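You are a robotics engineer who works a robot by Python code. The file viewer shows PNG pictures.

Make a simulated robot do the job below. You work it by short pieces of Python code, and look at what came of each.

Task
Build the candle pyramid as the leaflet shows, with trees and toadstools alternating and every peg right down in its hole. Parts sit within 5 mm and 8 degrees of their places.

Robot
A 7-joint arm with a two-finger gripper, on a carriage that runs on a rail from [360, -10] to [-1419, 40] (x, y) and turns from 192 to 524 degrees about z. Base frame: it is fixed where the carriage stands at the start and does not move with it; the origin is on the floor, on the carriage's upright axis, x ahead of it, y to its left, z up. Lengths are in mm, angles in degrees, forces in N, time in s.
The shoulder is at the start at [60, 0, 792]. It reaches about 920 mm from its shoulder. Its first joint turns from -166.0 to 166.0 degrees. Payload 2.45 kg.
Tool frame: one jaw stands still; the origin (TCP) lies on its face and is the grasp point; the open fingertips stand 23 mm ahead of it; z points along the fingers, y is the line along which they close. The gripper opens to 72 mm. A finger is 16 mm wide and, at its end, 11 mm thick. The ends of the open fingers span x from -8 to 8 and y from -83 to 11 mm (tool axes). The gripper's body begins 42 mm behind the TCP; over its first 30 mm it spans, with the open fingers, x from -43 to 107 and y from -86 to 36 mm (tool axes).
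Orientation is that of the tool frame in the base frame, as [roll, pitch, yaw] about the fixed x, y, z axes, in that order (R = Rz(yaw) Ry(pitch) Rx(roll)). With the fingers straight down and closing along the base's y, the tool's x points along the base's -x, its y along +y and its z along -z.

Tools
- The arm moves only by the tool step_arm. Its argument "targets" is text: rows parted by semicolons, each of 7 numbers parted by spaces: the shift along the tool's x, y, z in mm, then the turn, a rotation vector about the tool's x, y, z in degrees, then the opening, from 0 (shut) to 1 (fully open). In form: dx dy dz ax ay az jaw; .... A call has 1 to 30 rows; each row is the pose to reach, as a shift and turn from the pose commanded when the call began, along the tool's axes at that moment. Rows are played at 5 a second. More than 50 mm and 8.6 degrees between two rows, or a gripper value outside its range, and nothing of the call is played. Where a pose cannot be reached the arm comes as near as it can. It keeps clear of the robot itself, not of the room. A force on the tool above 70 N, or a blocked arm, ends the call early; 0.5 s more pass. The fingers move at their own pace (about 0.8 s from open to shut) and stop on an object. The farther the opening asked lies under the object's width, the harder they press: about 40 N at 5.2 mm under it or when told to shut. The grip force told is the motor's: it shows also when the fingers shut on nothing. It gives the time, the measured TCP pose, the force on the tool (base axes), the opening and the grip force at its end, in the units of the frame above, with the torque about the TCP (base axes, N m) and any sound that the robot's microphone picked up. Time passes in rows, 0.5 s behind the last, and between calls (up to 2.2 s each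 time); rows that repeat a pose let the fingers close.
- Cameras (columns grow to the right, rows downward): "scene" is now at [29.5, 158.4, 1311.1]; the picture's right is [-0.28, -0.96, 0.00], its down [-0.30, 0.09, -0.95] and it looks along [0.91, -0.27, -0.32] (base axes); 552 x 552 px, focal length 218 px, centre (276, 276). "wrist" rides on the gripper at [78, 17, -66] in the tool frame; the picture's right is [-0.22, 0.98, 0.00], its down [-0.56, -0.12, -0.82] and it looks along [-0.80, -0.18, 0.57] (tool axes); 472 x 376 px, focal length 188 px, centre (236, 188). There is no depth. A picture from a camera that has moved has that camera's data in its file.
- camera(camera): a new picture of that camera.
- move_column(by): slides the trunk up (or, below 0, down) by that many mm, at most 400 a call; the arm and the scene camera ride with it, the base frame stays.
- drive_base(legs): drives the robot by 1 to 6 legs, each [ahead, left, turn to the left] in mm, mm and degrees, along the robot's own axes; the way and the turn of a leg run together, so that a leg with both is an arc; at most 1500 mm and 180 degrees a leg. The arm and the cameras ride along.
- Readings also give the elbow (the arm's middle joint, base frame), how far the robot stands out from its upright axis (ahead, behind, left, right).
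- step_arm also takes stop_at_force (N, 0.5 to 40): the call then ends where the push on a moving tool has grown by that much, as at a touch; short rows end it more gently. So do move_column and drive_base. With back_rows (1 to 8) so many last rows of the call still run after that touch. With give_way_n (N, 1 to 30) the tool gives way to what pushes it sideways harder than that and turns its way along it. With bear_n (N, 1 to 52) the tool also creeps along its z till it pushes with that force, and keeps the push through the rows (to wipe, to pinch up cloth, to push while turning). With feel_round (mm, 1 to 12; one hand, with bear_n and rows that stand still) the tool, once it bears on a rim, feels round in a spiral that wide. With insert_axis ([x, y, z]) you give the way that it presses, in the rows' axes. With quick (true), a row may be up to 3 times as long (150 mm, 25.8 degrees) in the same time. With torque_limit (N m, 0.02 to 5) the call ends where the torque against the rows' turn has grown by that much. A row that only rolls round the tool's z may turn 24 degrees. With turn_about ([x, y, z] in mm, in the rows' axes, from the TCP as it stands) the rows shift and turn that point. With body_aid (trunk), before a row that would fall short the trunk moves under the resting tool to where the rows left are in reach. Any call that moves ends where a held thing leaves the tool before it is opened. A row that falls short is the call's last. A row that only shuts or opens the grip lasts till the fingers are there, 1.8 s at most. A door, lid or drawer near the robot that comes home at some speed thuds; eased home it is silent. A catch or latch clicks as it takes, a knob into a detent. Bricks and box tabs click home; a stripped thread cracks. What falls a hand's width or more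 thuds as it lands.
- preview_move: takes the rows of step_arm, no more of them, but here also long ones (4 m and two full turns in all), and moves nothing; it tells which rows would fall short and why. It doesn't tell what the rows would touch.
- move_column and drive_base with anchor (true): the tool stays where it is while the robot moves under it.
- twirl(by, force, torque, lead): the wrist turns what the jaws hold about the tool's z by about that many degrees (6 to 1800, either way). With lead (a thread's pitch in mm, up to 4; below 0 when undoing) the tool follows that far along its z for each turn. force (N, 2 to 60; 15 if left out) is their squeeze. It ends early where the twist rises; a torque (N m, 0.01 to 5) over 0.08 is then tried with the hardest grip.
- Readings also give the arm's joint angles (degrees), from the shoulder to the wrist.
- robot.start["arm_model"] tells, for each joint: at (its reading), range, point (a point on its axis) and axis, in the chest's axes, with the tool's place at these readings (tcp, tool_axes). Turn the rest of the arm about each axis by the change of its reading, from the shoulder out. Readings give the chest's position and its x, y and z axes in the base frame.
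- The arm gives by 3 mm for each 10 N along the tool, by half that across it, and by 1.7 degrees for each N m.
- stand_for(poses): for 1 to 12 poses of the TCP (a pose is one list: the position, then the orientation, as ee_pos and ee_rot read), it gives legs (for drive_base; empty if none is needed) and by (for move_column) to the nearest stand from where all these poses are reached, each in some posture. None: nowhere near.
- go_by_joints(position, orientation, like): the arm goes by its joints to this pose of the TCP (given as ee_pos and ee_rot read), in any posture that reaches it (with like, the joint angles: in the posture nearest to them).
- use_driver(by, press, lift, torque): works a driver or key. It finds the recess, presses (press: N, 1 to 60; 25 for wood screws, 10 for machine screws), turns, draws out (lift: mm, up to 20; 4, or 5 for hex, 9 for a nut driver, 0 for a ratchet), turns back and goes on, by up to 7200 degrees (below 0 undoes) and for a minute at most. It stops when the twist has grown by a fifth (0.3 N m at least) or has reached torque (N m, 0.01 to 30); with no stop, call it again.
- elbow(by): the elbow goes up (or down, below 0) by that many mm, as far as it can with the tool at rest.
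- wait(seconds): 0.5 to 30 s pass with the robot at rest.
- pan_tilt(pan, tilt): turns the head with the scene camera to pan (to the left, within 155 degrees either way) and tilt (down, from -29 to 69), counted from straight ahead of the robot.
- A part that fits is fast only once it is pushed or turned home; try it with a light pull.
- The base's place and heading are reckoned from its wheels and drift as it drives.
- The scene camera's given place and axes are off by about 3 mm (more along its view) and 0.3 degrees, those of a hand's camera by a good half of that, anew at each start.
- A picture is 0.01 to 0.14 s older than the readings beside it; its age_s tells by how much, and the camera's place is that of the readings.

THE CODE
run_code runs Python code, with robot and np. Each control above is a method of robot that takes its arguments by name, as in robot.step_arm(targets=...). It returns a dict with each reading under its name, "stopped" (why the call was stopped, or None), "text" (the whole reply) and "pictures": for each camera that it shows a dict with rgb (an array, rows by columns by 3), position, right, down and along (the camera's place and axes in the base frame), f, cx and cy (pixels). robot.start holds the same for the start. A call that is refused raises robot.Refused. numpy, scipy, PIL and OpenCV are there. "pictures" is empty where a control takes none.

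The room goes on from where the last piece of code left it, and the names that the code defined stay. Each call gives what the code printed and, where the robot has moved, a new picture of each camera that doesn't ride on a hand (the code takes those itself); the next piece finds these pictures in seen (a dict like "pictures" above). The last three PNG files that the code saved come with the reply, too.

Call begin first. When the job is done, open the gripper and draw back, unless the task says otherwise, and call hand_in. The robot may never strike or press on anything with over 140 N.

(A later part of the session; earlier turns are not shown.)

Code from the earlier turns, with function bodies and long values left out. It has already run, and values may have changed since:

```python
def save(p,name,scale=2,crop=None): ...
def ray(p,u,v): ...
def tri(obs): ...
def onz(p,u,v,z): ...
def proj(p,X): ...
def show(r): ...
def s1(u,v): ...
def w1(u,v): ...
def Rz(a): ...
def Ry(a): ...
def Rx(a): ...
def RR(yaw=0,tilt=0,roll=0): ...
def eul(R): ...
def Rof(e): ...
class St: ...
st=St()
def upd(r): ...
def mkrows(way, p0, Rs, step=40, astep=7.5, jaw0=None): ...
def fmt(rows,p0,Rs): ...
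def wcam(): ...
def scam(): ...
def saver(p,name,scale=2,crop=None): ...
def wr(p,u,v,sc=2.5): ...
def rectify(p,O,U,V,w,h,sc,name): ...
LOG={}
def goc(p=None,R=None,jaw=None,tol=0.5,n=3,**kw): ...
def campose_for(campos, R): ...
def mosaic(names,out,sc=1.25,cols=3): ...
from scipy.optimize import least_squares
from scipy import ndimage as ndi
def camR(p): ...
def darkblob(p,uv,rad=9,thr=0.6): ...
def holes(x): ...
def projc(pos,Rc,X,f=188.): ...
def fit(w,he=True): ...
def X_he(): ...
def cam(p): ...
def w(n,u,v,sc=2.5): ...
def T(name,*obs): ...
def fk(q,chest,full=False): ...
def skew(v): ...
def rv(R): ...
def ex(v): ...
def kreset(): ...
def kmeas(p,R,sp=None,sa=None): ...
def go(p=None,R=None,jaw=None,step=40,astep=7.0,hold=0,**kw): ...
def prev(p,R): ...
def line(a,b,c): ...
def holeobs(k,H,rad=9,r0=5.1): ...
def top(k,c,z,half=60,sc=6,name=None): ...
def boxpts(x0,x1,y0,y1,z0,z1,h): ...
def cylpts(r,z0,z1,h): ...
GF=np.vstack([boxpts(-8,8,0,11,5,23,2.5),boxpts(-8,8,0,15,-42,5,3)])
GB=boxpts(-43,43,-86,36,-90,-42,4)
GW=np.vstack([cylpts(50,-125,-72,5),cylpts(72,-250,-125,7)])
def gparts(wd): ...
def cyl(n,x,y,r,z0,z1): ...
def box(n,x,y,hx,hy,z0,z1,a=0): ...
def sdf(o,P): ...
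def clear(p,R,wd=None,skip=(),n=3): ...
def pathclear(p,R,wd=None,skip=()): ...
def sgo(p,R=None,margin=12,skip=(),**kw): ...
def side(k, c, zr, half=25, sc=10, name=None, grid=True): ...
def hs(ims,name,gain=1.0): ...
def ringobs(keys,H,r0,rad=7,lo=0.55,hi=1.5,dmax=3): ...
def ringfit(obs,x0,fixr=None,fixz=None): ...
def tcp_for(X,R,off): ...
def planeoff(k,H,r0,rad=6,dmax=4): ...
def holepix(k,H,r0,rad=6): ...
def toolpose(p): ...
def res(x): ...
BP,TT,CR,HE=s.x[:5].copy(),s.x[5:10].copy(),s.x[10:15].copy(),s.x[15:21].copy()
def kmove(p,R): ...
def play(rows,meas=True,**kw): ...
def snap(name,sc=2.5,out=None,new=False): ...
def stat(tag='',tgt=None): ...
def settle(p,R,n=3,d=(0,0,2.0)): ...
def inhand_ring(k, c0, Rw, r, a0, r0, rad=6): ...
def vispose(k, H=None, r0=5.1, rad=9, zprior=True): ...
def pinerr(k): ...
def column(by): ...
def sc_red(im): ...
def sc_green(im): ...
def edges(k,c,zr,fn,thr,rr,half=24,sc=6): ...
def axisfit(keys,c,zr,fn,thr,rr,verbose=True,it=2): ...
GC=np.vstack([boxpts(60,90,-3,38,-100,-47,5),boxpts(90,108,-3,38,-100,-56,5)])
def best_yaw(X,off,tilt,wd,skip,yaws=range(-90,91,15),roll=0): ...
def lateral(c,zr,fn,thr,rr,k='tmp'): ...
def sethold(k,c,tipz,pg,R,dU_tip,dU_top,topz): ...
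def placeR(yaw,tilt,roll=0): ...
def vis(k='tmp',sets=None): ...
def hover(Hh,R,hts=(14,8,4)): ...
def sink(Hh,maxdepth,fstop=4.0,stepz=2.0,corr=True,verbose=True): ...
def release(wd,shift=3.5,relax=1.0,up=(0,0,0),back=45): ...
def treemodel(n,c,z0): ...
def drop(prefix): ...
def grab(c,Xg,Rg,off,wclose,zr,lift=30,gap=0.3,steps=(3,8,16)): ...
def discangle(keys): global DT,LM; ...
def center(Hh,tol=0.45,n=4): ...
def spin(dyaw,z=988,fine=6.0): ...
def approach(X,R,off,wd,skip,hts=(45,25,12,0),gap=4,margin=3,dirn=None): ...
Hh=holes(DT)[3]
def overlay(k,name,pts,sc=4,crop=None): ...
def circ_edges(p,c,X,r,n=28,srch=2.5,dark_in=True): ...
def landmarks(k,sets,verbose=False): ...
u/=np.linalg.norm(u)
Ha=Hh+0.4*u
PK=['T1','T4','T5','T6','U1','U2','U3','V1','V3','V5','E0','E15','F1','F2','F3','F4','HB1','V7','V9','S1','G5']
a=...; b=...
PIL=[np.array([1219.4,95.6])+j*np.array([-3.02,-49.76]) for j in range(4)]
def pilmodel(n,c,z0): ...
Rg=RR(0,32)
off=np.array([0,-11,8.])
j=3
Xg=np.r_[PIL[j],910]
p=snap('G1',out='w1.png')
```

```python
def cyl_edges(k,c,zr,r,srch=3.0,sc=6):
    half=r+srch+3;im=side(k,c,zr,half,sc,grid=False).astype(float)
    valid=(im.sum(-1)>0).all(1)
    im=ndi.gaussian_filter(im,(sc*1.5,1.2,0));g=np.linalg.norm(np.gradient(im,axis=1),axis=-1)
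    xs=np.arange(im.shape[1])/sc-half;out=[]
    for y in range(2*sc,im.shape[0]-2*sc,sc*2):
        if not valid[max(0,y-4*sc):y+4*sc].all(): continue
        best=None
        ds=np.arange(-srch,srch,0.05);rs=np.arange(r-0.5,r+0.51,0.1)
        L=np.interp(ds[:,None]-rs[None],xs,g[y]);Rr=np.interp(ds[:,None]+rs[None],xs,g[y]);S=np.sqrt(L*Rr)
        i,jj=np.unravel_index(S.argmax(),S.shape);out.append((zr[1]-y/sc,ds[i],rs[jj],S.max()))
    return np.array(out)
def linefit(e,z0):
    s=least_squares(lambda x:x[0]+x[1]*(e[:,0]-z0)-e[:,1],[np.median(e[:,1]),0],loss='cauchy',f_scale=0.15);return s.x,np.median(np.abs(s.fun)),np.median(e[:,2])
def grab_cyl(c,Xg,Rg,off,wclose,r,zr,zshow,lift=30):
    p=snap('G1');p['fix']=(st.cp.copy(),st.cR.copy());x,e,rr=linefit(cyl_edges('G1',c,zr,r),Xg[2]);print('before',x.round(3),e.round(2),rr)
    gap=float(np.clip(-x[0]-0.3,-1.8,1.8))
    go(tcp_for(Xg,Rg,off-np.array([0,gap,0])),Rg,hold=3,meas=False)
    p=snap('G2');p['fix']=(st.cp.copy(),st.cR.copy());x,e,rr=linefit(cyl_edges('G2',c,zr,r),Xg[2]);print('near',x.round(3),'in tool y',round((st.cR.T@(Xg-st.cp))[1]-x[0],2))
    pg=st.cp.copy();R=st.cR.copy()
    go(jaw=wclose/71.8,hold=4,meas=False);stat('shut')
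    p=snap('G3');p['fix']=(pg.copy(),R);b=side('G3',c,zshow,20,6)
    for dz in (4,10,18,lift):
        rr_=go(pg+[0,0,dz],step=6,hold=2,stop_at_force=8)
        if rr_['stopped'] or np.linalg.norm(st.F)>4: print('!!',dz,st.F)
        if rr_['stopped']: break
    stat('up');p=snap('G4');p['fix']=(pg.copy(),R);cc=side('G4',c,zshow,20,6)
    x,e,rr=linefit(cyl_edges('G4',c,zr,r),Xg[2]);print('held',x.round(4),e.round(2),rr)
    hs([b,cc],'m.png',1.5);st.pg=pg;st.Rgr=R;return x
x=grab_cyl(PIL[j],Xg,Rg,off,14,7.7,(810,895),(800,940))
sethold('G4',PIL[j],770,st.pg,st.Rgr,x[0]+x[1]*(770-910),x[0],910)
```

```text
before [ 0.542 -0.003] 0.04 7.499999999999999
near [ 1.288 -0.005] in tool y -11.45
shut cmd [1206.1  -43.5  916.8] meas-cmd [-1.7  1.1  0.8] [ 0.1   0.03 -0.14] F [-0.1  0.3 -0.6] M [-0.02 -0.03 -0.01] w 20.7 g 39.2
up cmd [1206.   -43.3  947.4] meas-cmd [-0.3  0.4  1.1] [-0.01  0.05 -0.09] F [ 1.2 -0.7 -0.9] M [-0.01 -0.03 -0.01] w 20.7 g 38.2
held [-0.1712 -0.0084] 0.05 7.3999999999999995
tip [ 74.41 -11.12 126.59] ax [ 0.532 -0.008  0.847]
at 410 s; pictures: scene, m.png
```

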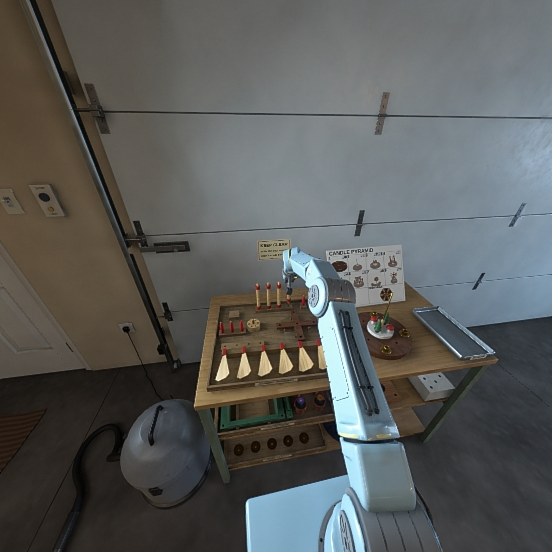

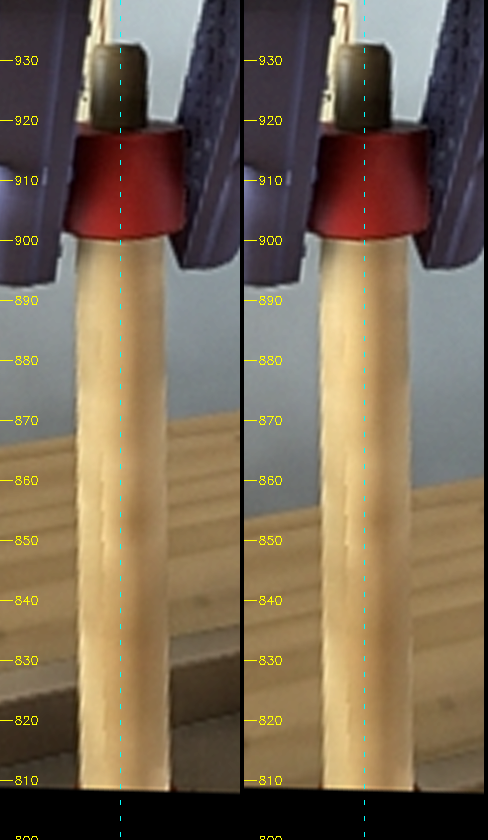

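```python
st.held=None
def gparts(wd):
    d={'fix':GF,'mov':GF*[1,-1,1]-[0,wd,0],'body':GB,'cam':GC,'wrist':GW}
    if st.held is not None: d['held']=st.held
    return d
def heldcyl(r,L):
    a=st.ax;e1=np.cross(a,[0,1,0]);e1/=np.linalg.norm(e1);e2=np.cross(a,e1);P=cylpts(r,0,L,4)
    st.held=st.tip+P[:,:1]*e1+P[:,1:2]*e2-P[:,2:]*a
heldcyl(11,160)
HP=holes(BP)
for jj,yaws in ((1,(10,20,30,40)),(0,(-125,-115,-105,-95)),(2,(-10,10,26)),(3,(-64,-40))):
    for yw in yaws:
        Rp=placeR(yw,32);p=tcp_for(HP[jj]-[0,0,14],Rp,st.tip);wr_=p-Rp[:,2]*182
        print(jj,yw,clear(p,Rp,32,('base',),2),round(np.linalg.norm(wr_-np.array(st.r['chest position'])-[60,0,0])),prev(p+[0,0,60],Rp)[:150])
```

```text
1 10 [(13.7, 'held', 'bench'), (14.8, 'wrist', 'shaft')] 678 every row is in reach
1 20 [(13.7, 'held', 'bench'), (15.2, 'held', 'disc')] 692 every row is in reach
1 30 [(13.7, 'held', 'bench'), (15.0, 'held', 'disc')] 708 every row is in reach
1 40 [(13.7, 'held', 'bench'), (15.2, 'held', 'disc')] 725 every row is in reach
0 -125 [(13.7, 'held', 'bench'), (15.1, 'held', 'disc')] 744 would fall short: row 1 (row 1: the arm is stretched; short by 38.0 mm and 13.0 degrees; no clear posture reaches the last pose from here; it does wit
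0 -115 [(13.7, 'held', 'bench'), (15.0, 'held', 'disc')] 727 every row is in reach
0 -105 [(13.7, 'held', 'bench'), (15.1, 'held', 'disc')] 709 every row is in reach
0 -95 [(13.7, 'held', 'bench'), (15.0, 'held', 'disc')] 692 every row is in reach
2 -10 [(13.7, 'held', 'bench'), (15.1, 'held', 'disc')] 557 every row is in reach
2 10 [(13.7, 'held', 'bench'), (15.1, 'held', 'disc')] 581 every row is in reach
2 26 [(13.7, 'held', 'bench'), (15.0, 'held', 'disc')] 606 every row is in reach
3 -64 [(13.7, 'held', 'bench'), (15.0, 'held', 'disc')] 536 every row is in reach
3 -40 [(13.7, 'held', 'bench'), (15.0, 'held', 'disc')] 515 every row is in reach
at 410 s; pictures: scene
```

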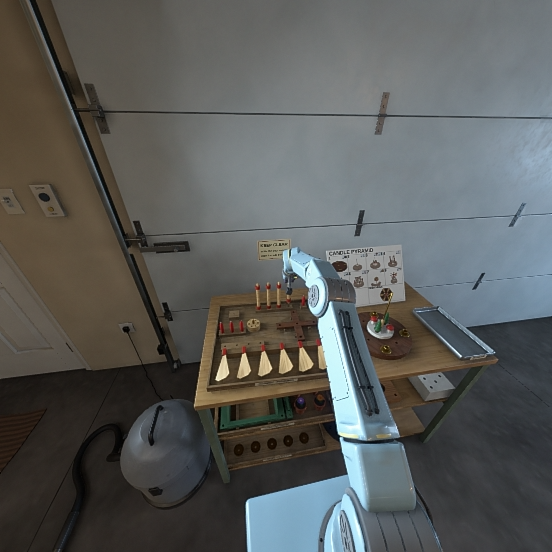

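```python
sgo(st.cp+[-25,0,70],margin=6);sgo([1000,-180,1050],RR(0,32));sgo([870,-400,1030],RR(15,32))
Hh=HP[1];Rp=placeR(22,32)
sgo(tcp_for(Hh+[-55,-30,60],Rp,st.tip),Rp);sgo(tcp_for(Hh+[0,0,35],Rp,st.tip),Rp,hold=3,margin=8)
LM=[(HP,5.1,12)]
def hover(Hh,R,hts=(14,8,4)):
    for h in hts:
        go(tcp_for(Hh+[0,0,h],R,st.tip),R,step=10,hold=3,stop_at_force=3);tip,n=vis();print(h,'tip err',(tip-Hh-[0,0,h]).round(2),n,'readings',(st.mp+st.mR@st.tip-Hh-[0,0,h]).round(2))
        if n: kmeas(*LOG['tmp']['fix'],0.5,np.radians(0.08))
hover(Hh,Rp,(24,16,10,6));print(st.q)
snap('G5',out='w1.png');S=scam();save(S,'s.png',8,(345,290,430,365))
```

```text
24 tip err [ 0.85  0.17 -0.15] 0 readings [ 0.85  0.17 -0.15]
16 tip err [-0.14 -0.52 -0.15] 0 readings [-0.14 -0.52 -0.15]
10 tip err [-0.1  -0.15 -0.04] 0 readings [-0.1  -0.15 -0.04]
6 tip err [ 0.68 -0.05  0.29] 0 readings [ 0.68 -0.05  0.29]
[ 58.9  65.7  42.1  47.  -29.4  70.5 -81.2]
at 421 s; pictures: scene, w1.png, s.png
```

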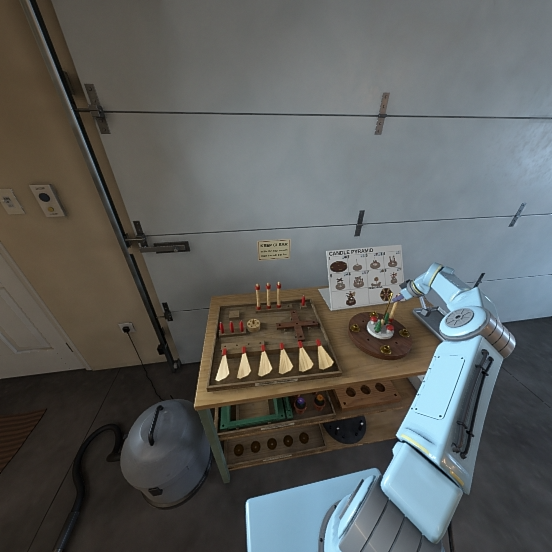

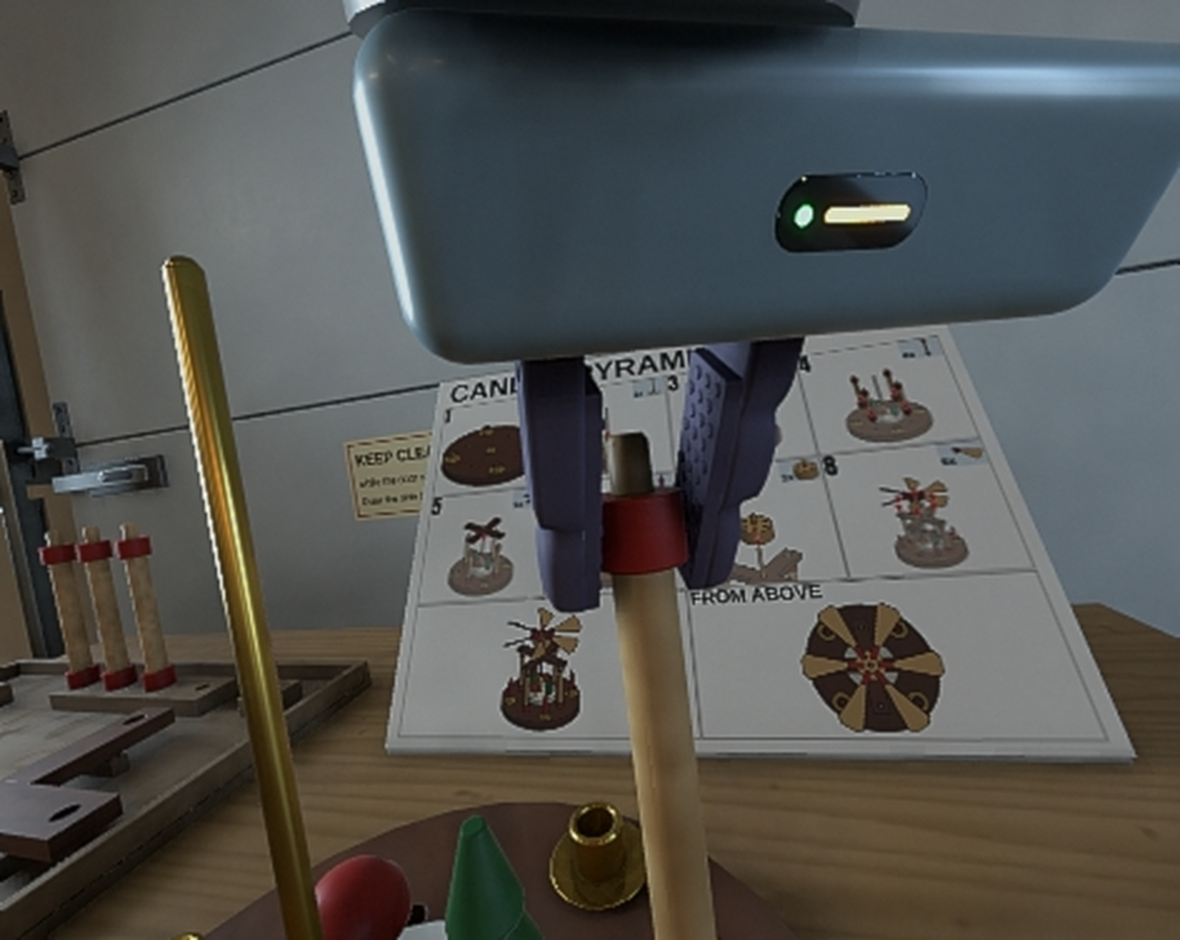

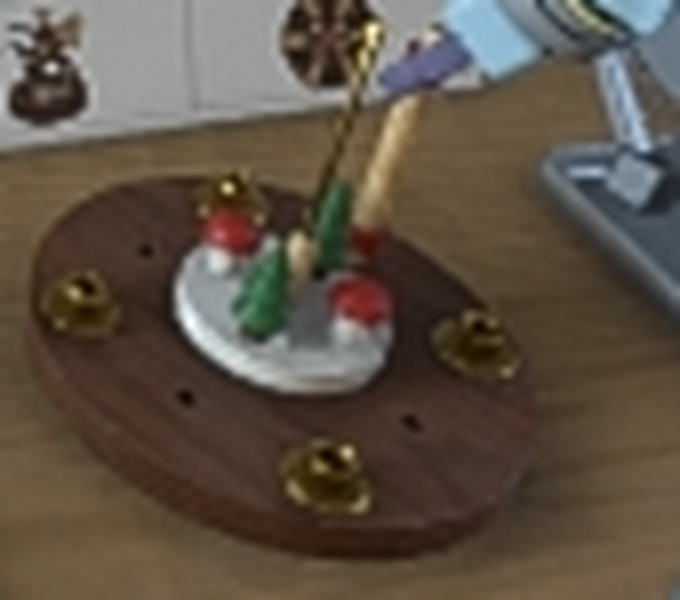

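```python
def fmean():
    return st.F
def sink2(Hh,R,depth,fstop=3.0,start=4,stepz=1.5,dxy=(0,0),verbose=True):
    h=start;T0=Hh+np.r_[dxy,0]
    while h>-depth-4:
        p=tcp_for(T0+[0,0,h],R,st.tip)
        if h>0.5: r=go(p,R,hold=3)
        else: r=go(st.cp+[0,0,p[2]-st.cp[2]],hold=3,meas=False)
        e=st.mp+st.mR@st.tip-Hh
        if verbose: print(round(h,1),e.round(1),'F',st.F,'M',st.M)
        if r['stopped'] or st.F[2]>fstop or np.linalg.norm(st.F[:2])>5: break
        h-=stepz if h>-5 else 2.5
    return h,e
h,e=sink2(Hh,Rp,15)
```

```text
4 [ 0.5 -0.7  2.9] F [ 0.2 -1.  -0.2] M [0.01 0.03 0.  ]
2.5 [-0.1 -0.9  1.5] F [0.4 0.5 0.4] M [ 0.03  0.   -0.02]
1.0 [0.3 0.  1.8] F [-0.3 -0.1 -0.1] M [0.04 0.   0.03]
-0.5 [ 0.4 -0.3  1.4] F [-1.3  0.6  3.7] M [-0.02 -0.06  0.03]
at 425 s; pictures: scene
```

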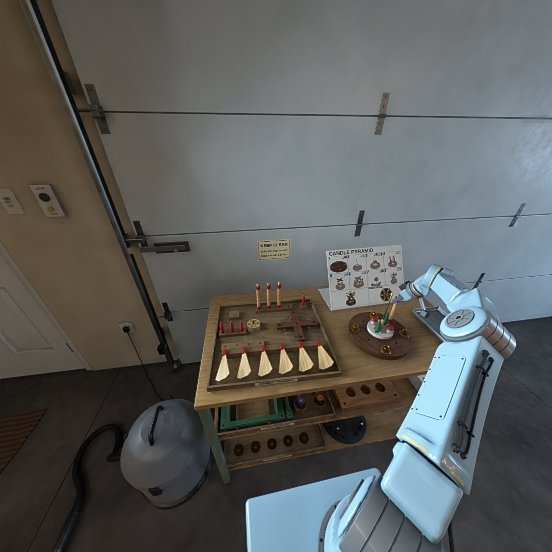

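```python
def search(Hh,R,zc,offs,fstop=2.2,verbose=True):
    # zc: tip height (estimate) at which it touches the surface
    for o in offs:
        T0=Hh+np.r_[o,0]
        go(st.cp+[0,0,tcp_for(T0+[0,0,zc+2.5],R,st.tip)[2]-st.cp[2]],meas=False)
        go(tcp_for(T0+[0,0,zc+2.0],R,st.tip),R,hold=2)
        ok=True
        for h in (zc-1,zc-2.5,zc-4):
            go(st.cp+[0,0,tcp_for(T0+[0,0,h],R,st.tip)[2]-st.cp[2]],hold=3,meas=False)
            if st.F[2]>fstop: ok=False;break
        e=st.mp+st.mR@st.tip-Hh
        if verbose: print(np.round(o,1),round(h,1),e.round(1),'F',st.F,'M',st.M)
        if ok: return np.array(o)
    go(st.cp+[0,0,4],meas=False);return None
def ringoffs(R,r,angs):
    f=R[:2,2]/np.linalg.norm(R[:2,2]);l=np.array([-f[1],f[0]])
    return [r*(np.cos(np.radians(a))*f+np.sin(np.radians(a))*l) for a in angs]
o=search(Hh,Rp,1.5,ringoffs(Rp,1.7,(0,180,60,-60,120,-120)));print(o)
```

```text
[1.6 0.7] -2.5 [ 2.9 -0.2  1.3] F [0.3 0.3 3. ] M [ 0.12 -0.1   0.01]
[-1.6 -0.7] -2.5 [-0.3 -1.5 -2.2] F [0.2 0.8 0.5] M [ 0.05  0.04 -0.01]
[-1.56788869 -0.65705788]
at 433 s; pictures: scene
```

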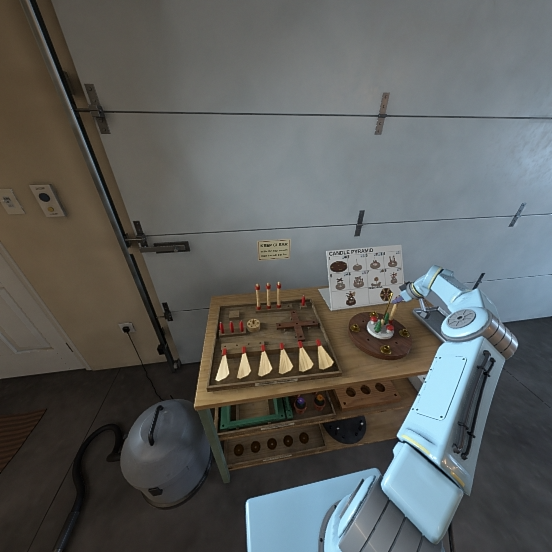

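```python
def push(Hh,depth,fstop=7,stepz=2.5,L=0.147,verbose=True):
    for i in range(20):
        c=np.zeros(2)
        go(st.cp+np.r_[c,-stepz],hold=3,meas=False);e=st.mp+st.mR@st.tip-Hh
        if verbose: print(e.round(1),'F',st.F,'M',st.M)
        if st.r['stopped'] or st.F[2]>fstop or np.linalg.norm(st.F[:2])>5 or e[2]<-depth-3: break
        if st.F[2]>2: stepz=1.2
    return e
e=push(Hh,15)
snap('G6',out='w1.png');
```

```text
[-0.8 -0.5 -4. ] F [-0.2  0.4 -0.8] M [ 0.04  0.02 -0.02]
[-0.8 -0.9 -7.3] F [ 0.  -0.1  0.4] M [0.01 0.11 0.  ]
[-0.2 -0.  -9.3] F [ 0.  -0.5 -0.4] M [-0.02  0.05 -0.05]
[ -1.6  -1.5 -12. ] F [-0.5 -0.2 -0.2] M [-0.02  0.02 -0.02]
[ -1.4  -2.3 -12.7] F [-0.5  1.   4.1] M [ 0.    0.03 -0.02]
[ -1.2  -2.4 -12.7] F [-0.5  0.5  6.2] M [ 0.   -0.01  0.  ]
[ -0.5  -1.7 -12.6] F [-0.1  1.1  5.8] M [ 0.   -0.02 -0.01]
[ -0.   -0.2 -12.4] F [-0.3 -0.1  8.4] M [-0.09  0.01 -0.03]
at 440 s; pictures: scene, w1.png
```

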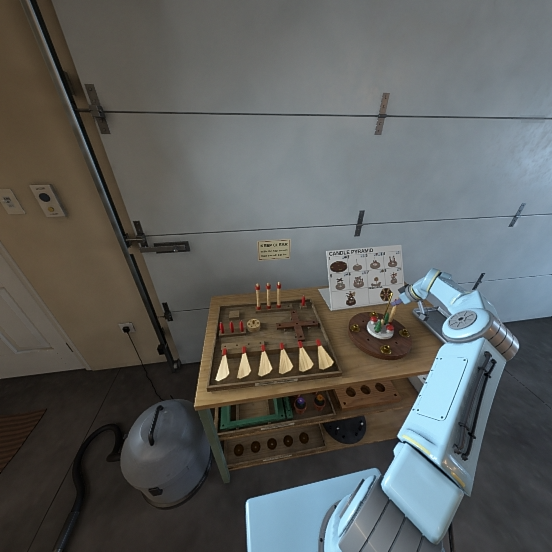

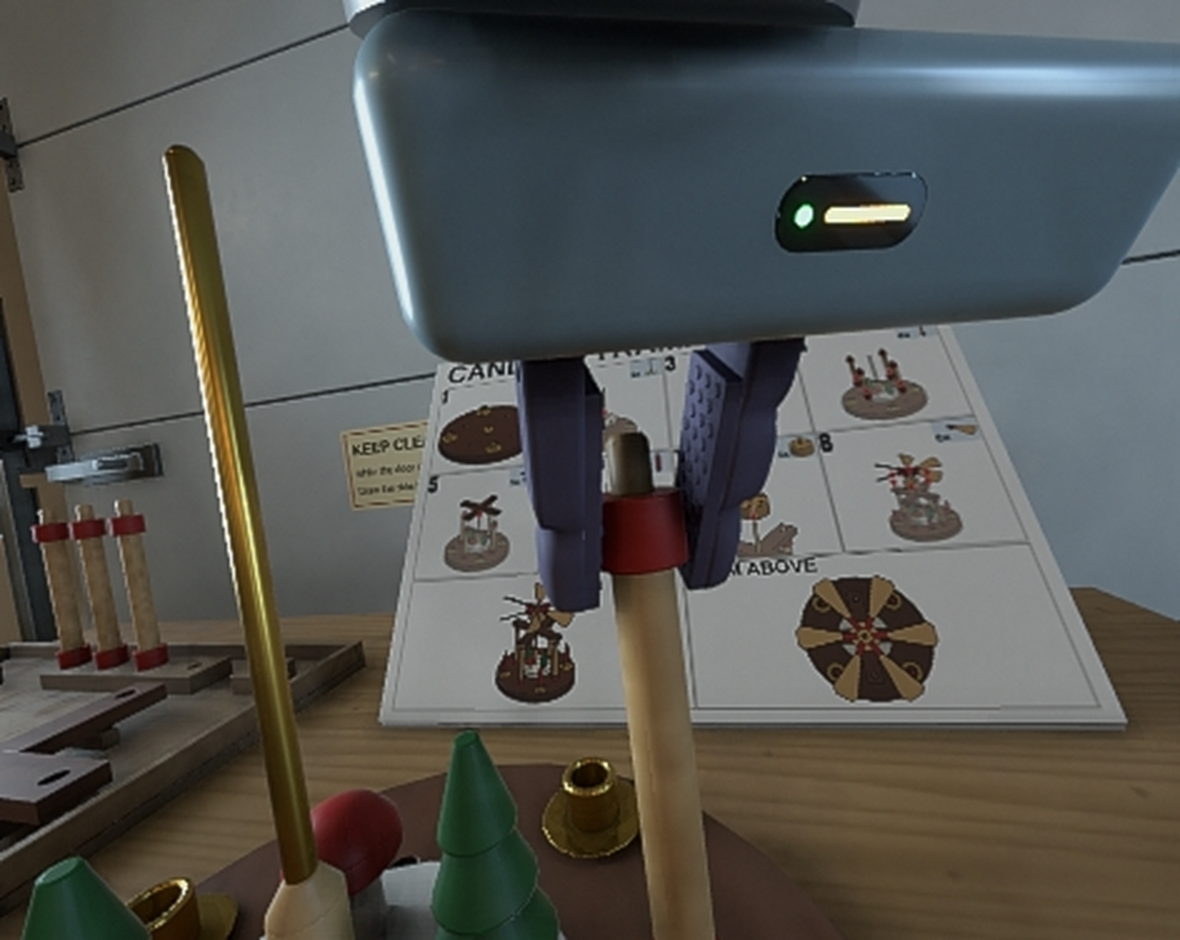

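```python
st.held=None
release(32,4.0,relax=3.0,back=50)
pilmodel('P1',HP[1],787.7);snap('G7')
sgo([900,-540,900],RR(24,10),margin=10);go(st.cp+[0,0,-2],hold=3);snap('K2',out='w1.png');print(landmarks('K2',LM,True)[2])
side('K2',HP[1],(775,945),25,6,'m.png');
```

```text
[ 897. -435.  788.] [0.03 0.13 0.16] 28
[ 933. -331.  788.] [ 0.02 -0.06  0.11] 28
2
at 447 s; pictures: scene, w1.png, m.png
```

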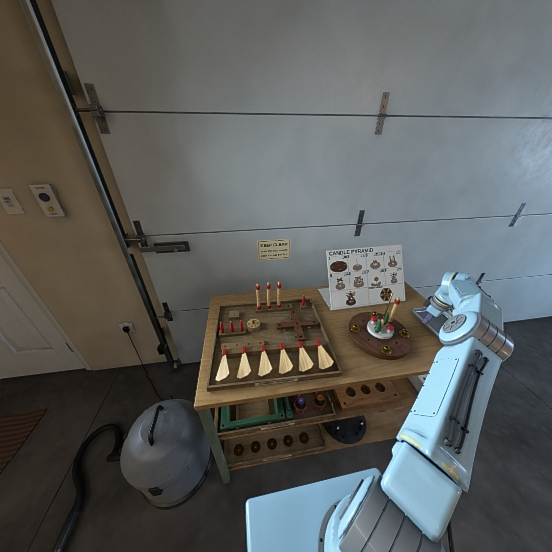

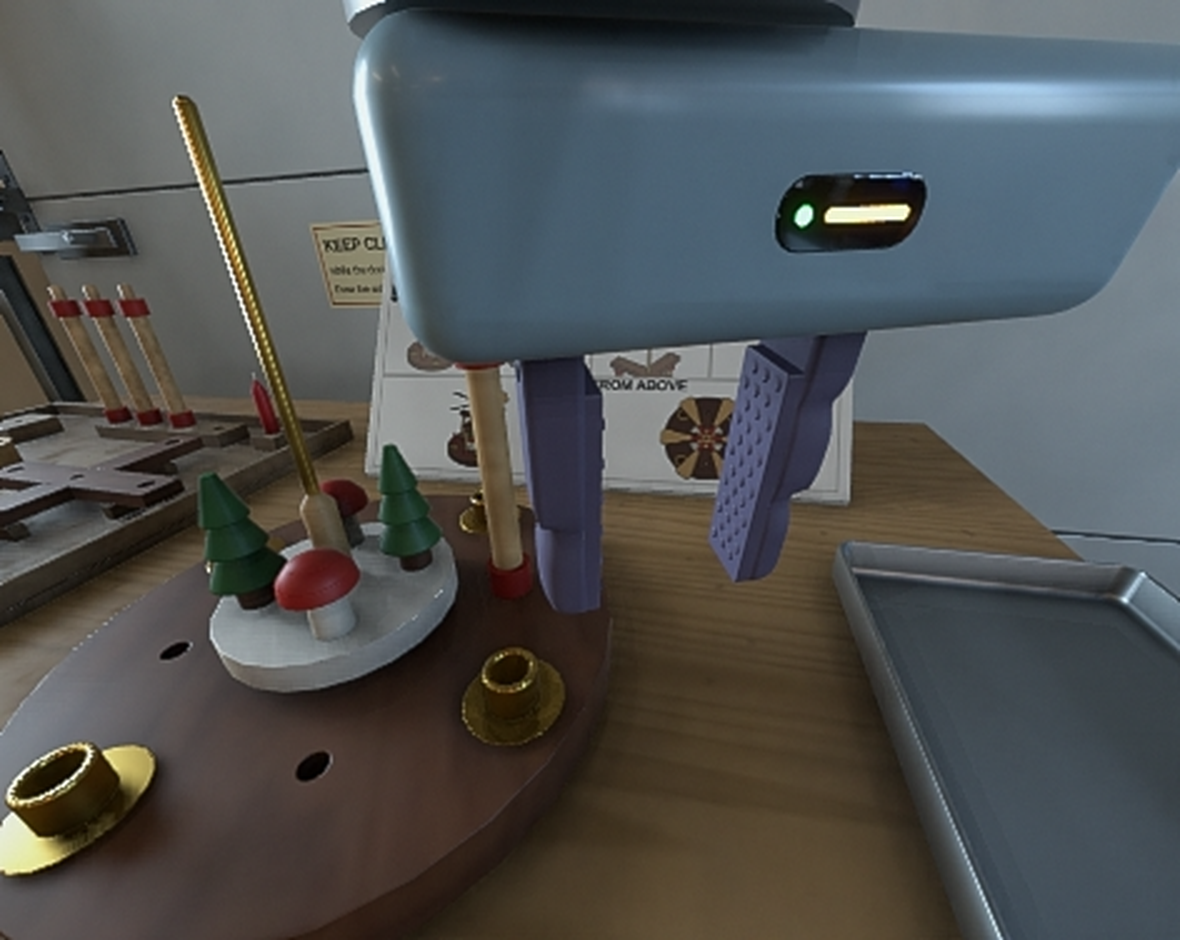

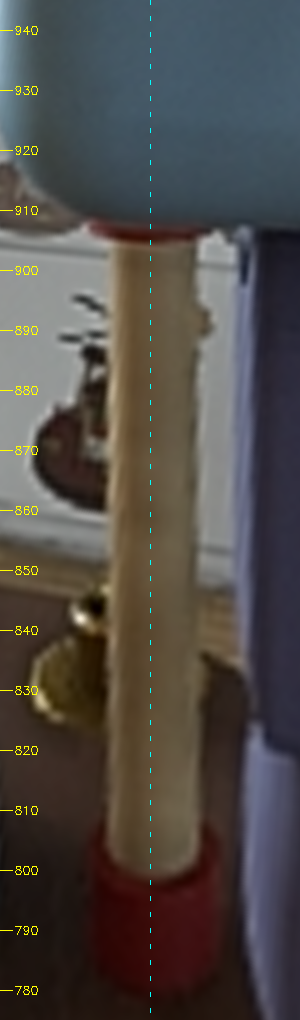

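```python
def pick_pillar(j):
    sgo([1130,PIL[j][1]+10,1010],RR(0,32))
    Rg=RR(0,32);off=np.array([0,-11,8.]);Xg=np.r_[PIL[j],910];drop('pil%d'%j)
    approach(Xg,Rg,off,32,(),hts=(50,30,14,0),gap=4,margin=3)
    x=grab_cyl(PIL[j],Xg,Rg,off,14,7.6,(810,895),(800,940))
    sethold('G4',PIL[j],768.6,st.pg,st.Rgr,x[0]+x[1]*(768.6-910),x[0],910);heldcyl(11,162)
    sgo(st.cp+[-25,0,70],margin=6)
sgo([860,-500,1000],RR(20,20));sgo([880,-250,1040],RR(0,30))
pick_pillar(2)
sgo([1060,-200,1040],RR(-50,32))
Hh=HP[0];Rp=placeR(-100,32)
sgo(tcp_for(Hh+[10,45,80],Rp,st.tip),Rp);sgo(tcp_for(Hh+[0,0,35],Rp,st.tip),Rp,hold=3,margin=8)
bias=ringoffs(Rp,1.0,(180,))[0]
hover(Hh+np.r_[bias,0],Rp,(24,16,10,6));print(st.q)
snap('G5',out='w1.png');
```

```text
DEV [-3.9 -4.9 -6.4]
clear at grasp [(8.8, 'fix', 'pil1_c'), (14.5, 'fix', 'pil1_s'), (14.8, 'fix', 'pil1_p')]
at grasp cmd [1209.5   11.2  916.7] meas-cmd [ 0.5  0.2 -0.1] [ 0.05 -0.   -0.02] F [ 1.3  0.  -0.8] M [ 0.01 -0.03  0.01] w 32.1 g 0.0
before [ 1.058 -0.002] 0.05 7.499999999999998
near [1.243 0.001] in tool y -10.89
shut cmd [1209.1    5.7  916.8] meas-cmd [-0.6  1.2 -0.2] [-0.05 -0.4   0.05] F [-0.4  0.9 -0.6] M [ 0.01 -0.02 -0.01] w 20.5 g 39.0
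up cmd [1208.9    6.   947. ] meas-cmd [-0.3  0.6  0.4] [ 0.02 -0.1   0.02] F [0.  0.  0.5] M [-0.01 -0.01 -0.04] w 20.5 g 38.8
held [ 0.3959 -0.0027] 0.05 7.499999999999998
tip [ 75.1  -10.4  127.81] ax [ 0.531 -0.003  0.848]
24 tip err [-0.13 -0.27  0.3 ] 0 readings [-0.13 -0.27  0.3 ]
16 tip err [ 0.16 -0.38 -1.1 ] 0 readings [ 0.16 -0.38 -1.1 ]
10 tip err [ 0.01 -0.74 -0.07] 0 readings [ 0.01 -0.74 -0.07]
6 tip err [-0.28 -0.06  0.25] 0 readings [-0.28 -0.06  0.25]
[ 13.2  63.1 -24.7  45.2 -31.9  77.8  58. ]
at 477 s; pictures: scene, m.png, w1.png
```

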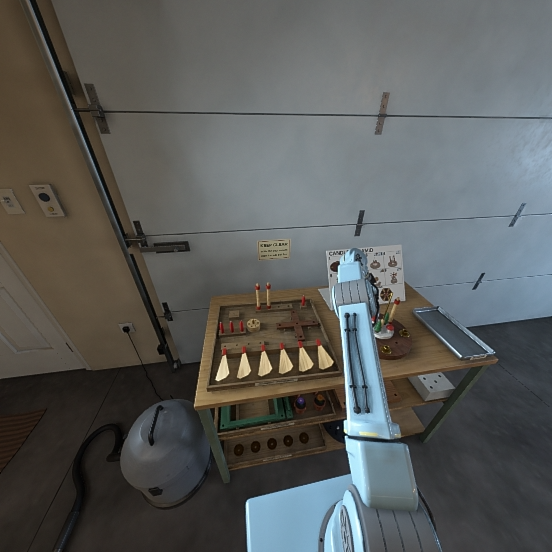

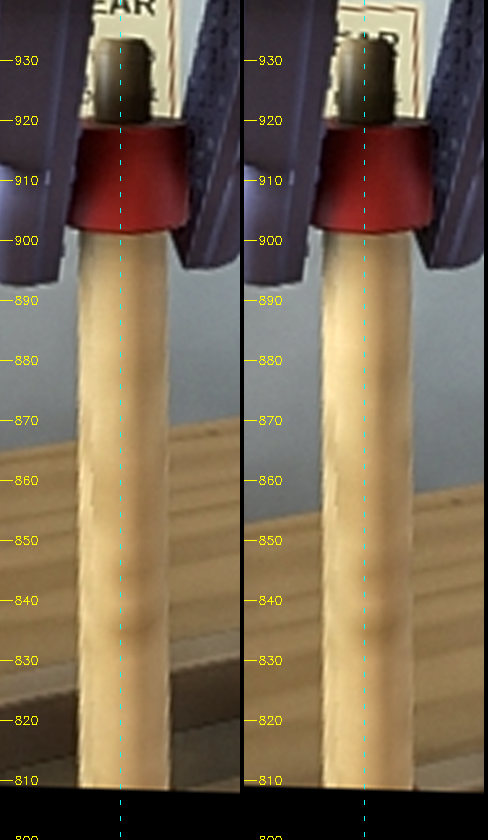

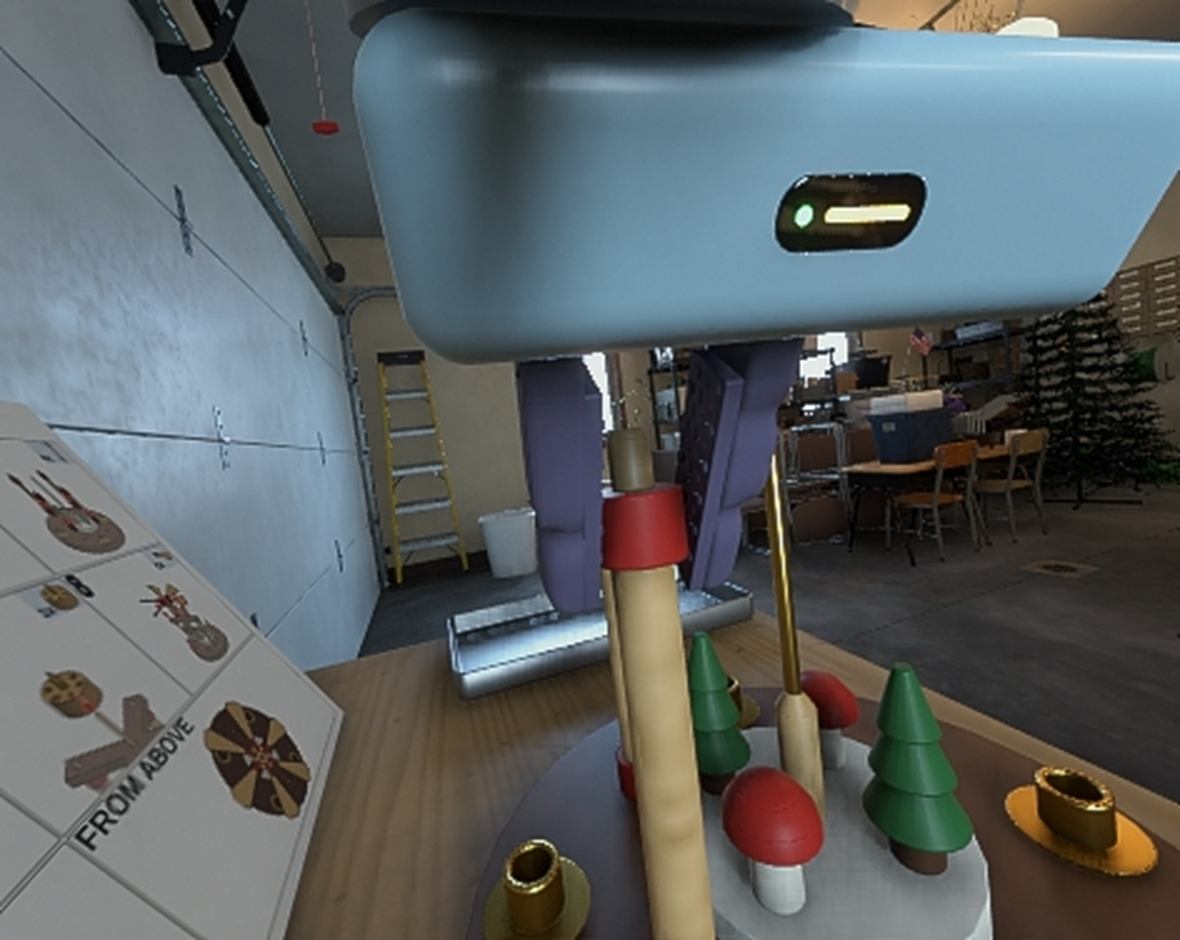

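```python
def insert_pillar(Hh,Rp,bias):
    h,e=sink2(Hh,Rp,0.1,2.2,dxy=bias)
    if st.F[2]>2.2:
        zc=e[2]
        offs=[bias+o for o in ringoffs(Rp,1.7,(180,0,-120,120,60,-60))+ringoffs(Rp,3.1,(180,150,-150,0,30,-30,90,-90))]
        o=search(Hh,Rp,zc,offs);print('found',o)
        if o is None: return None
    e=push(Hh,15);return e
e=insert_pillar(Hh,Rp,bias)
```

```text
4 [0.4 0.9 4.7] F [ 0.  -0.3 -0.9] M [-0.01  0.04 -0.01]
2.5 [-1.   0.7  2.9] F [ 0.1 -0.2 -0.1] M [-0.01  0.   -0.01]
1.0 [-0.5  0.4  1.5] F [-0.2  1.1 -0.7] M [ 0.03 -0.01  0.  ]
-0.5 [-0.5  0.9 -0.9] F [ 1.  -0.1 -0.8] M [ 0.   -0.01 -0.03]
-2.0 [ 1.5  0.5 -1.4] F [-0.1  0.3  1.1] M [-0.02 -0.03  0.03]
-3.5 [ 1.5  0.3 -1.5] F [-0.5  0.8  4.1] M [0.08 0.   0.03]
[0.5 2.7] -4.0 [ 1.4  1.9 -1.6] F [0.5 0.1 2.6] M [0.   0.01 0.01]
[-0.1 -0.7] -5.5 [ 0.6 -0.8 -5.3] F [-1.   0.2 -0.1] M [ 0.16  0.13 -0.03]
found [-0.11866111 -0.68986922]
[-0.7 -1.  -7.9] F [-0.3  1.5 -0.1] M [0.2  0.11 0.  ]
[ -0.2  -1.7 -10.2] F [-1.3  0.7  0.5] M [ 0.16  0.08 -0.03]
[ -0.3  -1.2 -12.6] F [ 0.5  0.2 -0.3] M [ 0.07  0.08 -0.02]
[  0.9  -1.6 -14.3] F [-1.6  1.8 -0.4] M [ 0.17  0.12 -0.01]
[ -0.8  -1.2 -15.5] F [-0.5  1.7  3.4] M [ 0.17  0.09 -0.01]
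[ -0.3  -2.2 -15.6] F [-0.4  1.   4.3] M [ 0.11  0.03 -0.01]
[ -0.3  -2.  -15.6] F [-0.2  2.5  6. ] M [0.18 0.06 0.05]
[ -0.3  -2.1 -15.6] F [1.  2.5 8.1] M [ 0.15  0.07 -0.01]
at 496 s; pictures: scene
```

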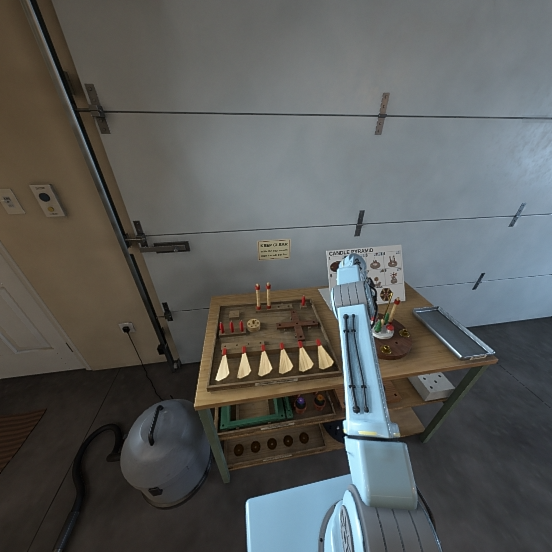

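```python
st.held=None
release(32,4.0,relax=3.0,back=50);pilmodel('P0',HP[0],787.7);snap('G7',out='w1.png')
sgo(st.cp+[0,60,50]);sgo([1060,-150,1040],RR(-30,32))
pick_pillar(1)
sgo([1000,-180,1050],RR(0,32));sgo([860,-380,1030],RR(15,32))
Hh=HP[2];Rp=placeR(20,32)
sgo(tcp_for(Hh+[0,0,50],Rp,st.tip),Rp,hold=3,margin=8)
hover(Hh,Rp,(24,16,10,6));print(st.q)
e=insert_pillar(Hh,Rp,np.zeros(2))
```

```text
clear at grasp [(8.8, 'fix', 'pil0_c'), (14.5, 'fix', 'pil0_s'), (14.8, 'fix', 'pil0_p')]
at grasp cmd [1212.9   60.8  917. ] meas-cmd [ 1.1 -0.   0.3] [-0.2  -0.06  0.03] F [0.5 0.1 0.9] M [-0.01  0.   -0.01] w 32.6 g 0.1
before [0.501 0.001] 0.04 7.599999999999998
near [1.039 0.006] in tool y -11.24
shut cmd [1212.1   56.   916.8] meas-cmd [0.5 0.2 0.2] [0.09 0.09 0.14] F [ 0.9 -1.3  0.7] M [0.   0.02 0.03] w 20.1 g 39.2
up cmd [1212.7   56.3  946.2] meas-cmd [ 1.   0.6 -1.1] [ 0.08  0.09 -0.02] F [-0.2  1.4 -0.4] M [0.02 0.01 0.01] w 20.1 g 39.0
held [ 0.243  -0.0002] 0.04 7.499999999999998
tip [ 74.99 -10.47 127.87] ax [ 0.53  -0.     0.848]
24 tip err [-1.37  0.74  0.65] 0 readings [-1.37  0.74  0.65]
16 tip err [ 0.12 -0.04 -0.16] 0 readings [ 0.12 -0.04 -0.16]
10 tip err [ 2.05 -0.1   0.56] 0 readings [ 2.05 -0.1   0.56]
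6 tip err [ 1.06 -0.83 -0.23] 0 readings [ 1.06 -0.83 -0.23]
[ 75.   51.6  45.6  83.5 -19.9  47.7 -74.8]
4 [-0.7 -0.1  4.5] F [-0.2  0.  -0.4] M [0.   0.02 0.01]
2.5 [ 0.2 -1.8  2.6] F [-0.6  0.   0.3] M [-0.02  0.    0.02]
1.0 [-1.1  0.1  1.7] F [ 0.   0.6 -0.3] M [0.   0.03 0.01]
-0.5 [-1.1 -0.4 -1.4] F [ 0.6  0.4 -0.5] M [0.   0.   0.03]
-2.0 [-1.2  0.5 -2.9] F [ 0.   0.5 -0.6] M [-0.02 -0.08  0.03]
-3.5 [-0.3  0.3 -2.9] F [ 1.  -1.2  1. ] M [-0.03 -0.15 -0.02]
[-0.3 -0.5 -5.4] F [ 0.4 -0.8  0. ] M [-0.1  -0.08 -0.02]
[-0.3  0.  -7.1] F [ 1.2 -0.9  0.2] M [-0.11 -0.17 -0.02]
[-0.5  0.2 -9. ] F [-0.6 -0.7 -0.4] M [-0.06 -0.06 -0.01]
[ -0.6   0.5 -13.1] F [ 0.6 -1.3  1.3] M [-0.12 -0.08 -0.03]
[  0.5   0.7 -14.8] F [ 0.1 -0.1  1. ] M [-0.05 -0.02  0.03]
[  0.5   0.6 -15. ] F [-0.3  0.2  7.3] M [-0.03  0.01  0.01]
at 542 s; pictures: scene, w1.png, m.png
```

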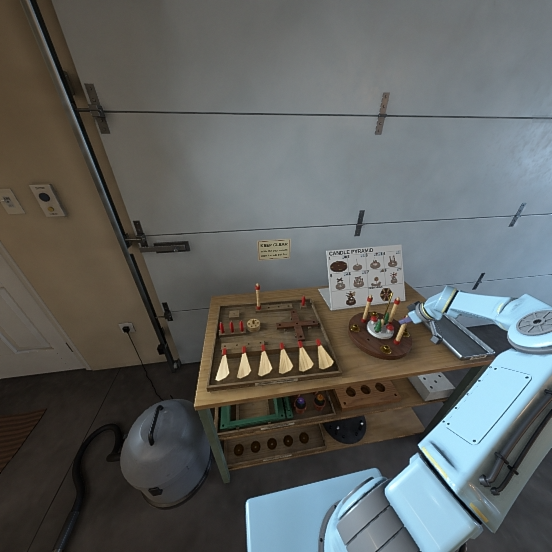

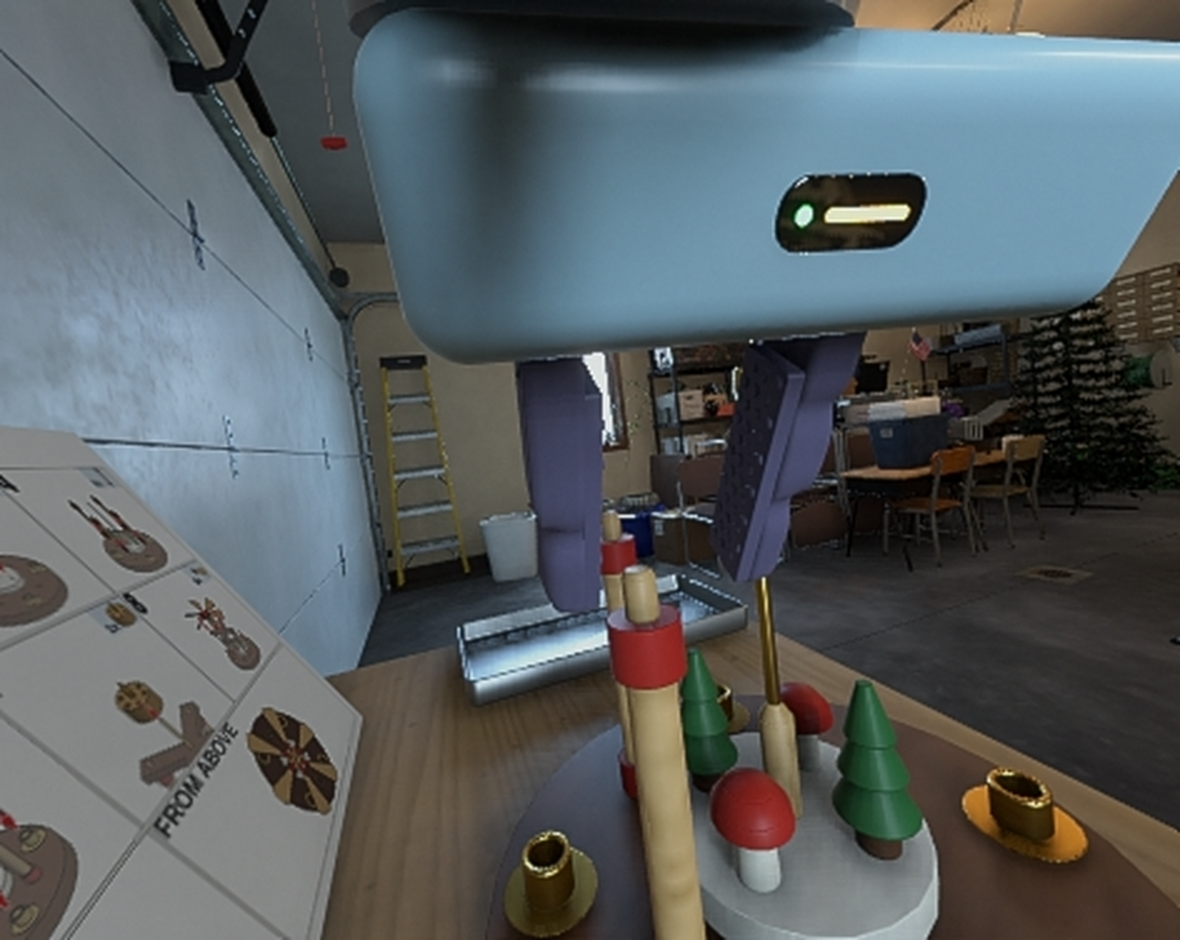

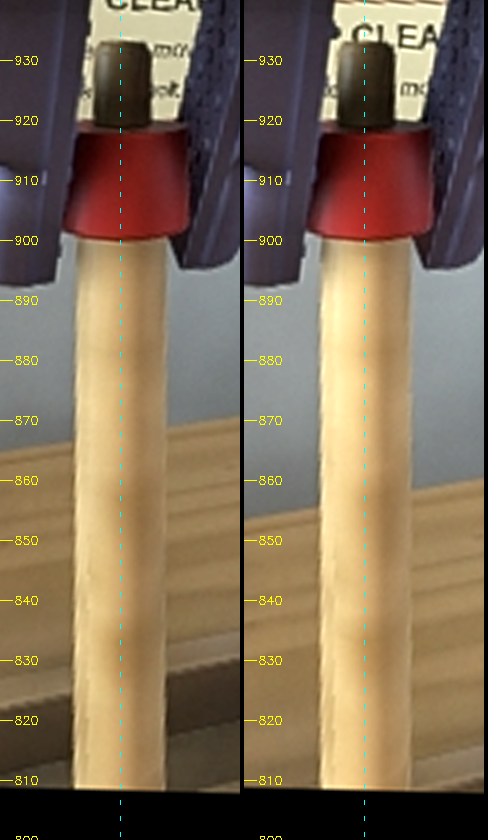

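```python
st.held=None
release(32,4.0,relax=2.0,back=50);pilmodel('P2',HP[2],787.7)
sgo(st.cp+[-20,0,60]);sgo([860,-250,1050],RR(0,32))
r=upd(robot.elbow(by=100));kreset();print(st.q,st.r['elbow'])
pick_pillar(0)
sgo([1000,-120,1050],RR(-20,32))
Hh=HP[3];Rp=placeR(-55,32)
sgo(tcp_for(Hh+[-15,30,70],Rp,st.tip),Rp,hold=2);sgo(tcp_for(Hh+[0,0,40],Rp,st.tip),Rp,hold=3,margin=8)
hover(Hh,Rp,(24,16,10,6));print(st.q)
e=insert_pillar(Hh,Rp,np.zeros(2))
```

```text
[ 66.   18.1  38.4 113.5   5.1  29.1 -49.4] [500.6, -143.9, 1370.6]
clear at grasp [(65.4, 'cam', 'can2'), (85.9, 'cam', 'hubtip'), (91.3, 'cam', 'can1')]
at grasp cmd [1214.7  110.5  916.7] meas-cmd [-0.8 -0.2 -0.2] [-0.05 -0.25  0.04] F [-0.1 -0.3 -0.4] M [0.03 0.02 0.02] w 32.2 g 0.0
before [-0. -0.] 0.05 7.499999999999998
near [ 0.494 -0.002] in tool y -11.19
shut cmd [1215.2  106.3  916.8] meas-cmd [ 0.5  0.4 -0.4] [0.06 0.23 0.12] F [0.3 0.9 0.1] M [-0.01  0.01 -0.01] w 20.4 g 38.5
up cmd [1215.2  106.1  946.7] meas-cmd [ 0.1 -0.4 -0.3] [0.01 0.05 0.04] F [ 0.1 -0.1 -0.1] M [-0.01  0.    0.  ] w 20.4 g 39.5
held [-0.4406 -0.0036] 0.04 7.499999999999998
tip [ 74.95 -10.77 127.9 ] ax [ 0.531 -0.003  0.848]
24 tip err [1.16 0.8  0.07] 0 readings [1.16 0.8  0.07]
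16 tip err [0.78 0.91 1.19] 0 readings [0.78 0.91 1.19]
10 tip err [0.08 0.93 1.55] 0 readings [0.08 0.93 1.55]
6 tip err [-2.91 -0.64  0.44] 0 readings [-2.91 -0.64  0.44]
[ 11.2  37.  -21.9 100.4 -11.2  18.8  29.7]
4 [-1.3 -0.8  3.8] F [1.3 0.2 0.6] M [ 0.06 -0.03  0.04]
2.5 [-0.8  0.4  2.4] F [-0.4 -0.9 -0.7] M [ 0.02 -0.01 -0.01]
1.0 [0.5 1.  0.2] F [-0.2  0.1 -0.4] M [ 0.   -0.02  0.01]
-0.5 [1.2 0.8 0.2] F [-0.5  0.2  0.2] M [0.01 0.01 0.02]
-2.0 [-1.5 -0.8 -2.4] F [-0.4 -0.1 -0.5] M [-0.03 -0.01 -0.02]
-3.5 [ 0.6 -0.3 -4.2] F [-1.   0.5  0.6] M [ 0.04  0.01 -0.01]
[-0.4 -0.3 -6.1] F [0.5 0.4 0.1] M [ 0.05 -0.04 -0.01]
[-0.1  0.  -8.5] F [-1.1 -0.4  0.2] M [ 0.09  0.11 -0.03]
[  0.4  -0.6 -10.7] F [-0.3  1.   0.2] M [0.13 0.03 0.  ]
[  0.3  -0.6 -14.5] F [-0.5 -0.3 -0.1] M [ 0.1   0.02 -0.04]
[  0.7  -0.8 -16. ] F [-0.3  0.3  1.9] M [ 0.02  0.02 -0.05]
[  0.6  -0.7 -16.1] F [-0.4  1.5  7.3] M [0.   0.17 0.  ]
at 588 s; pictures: scene, m.png
```

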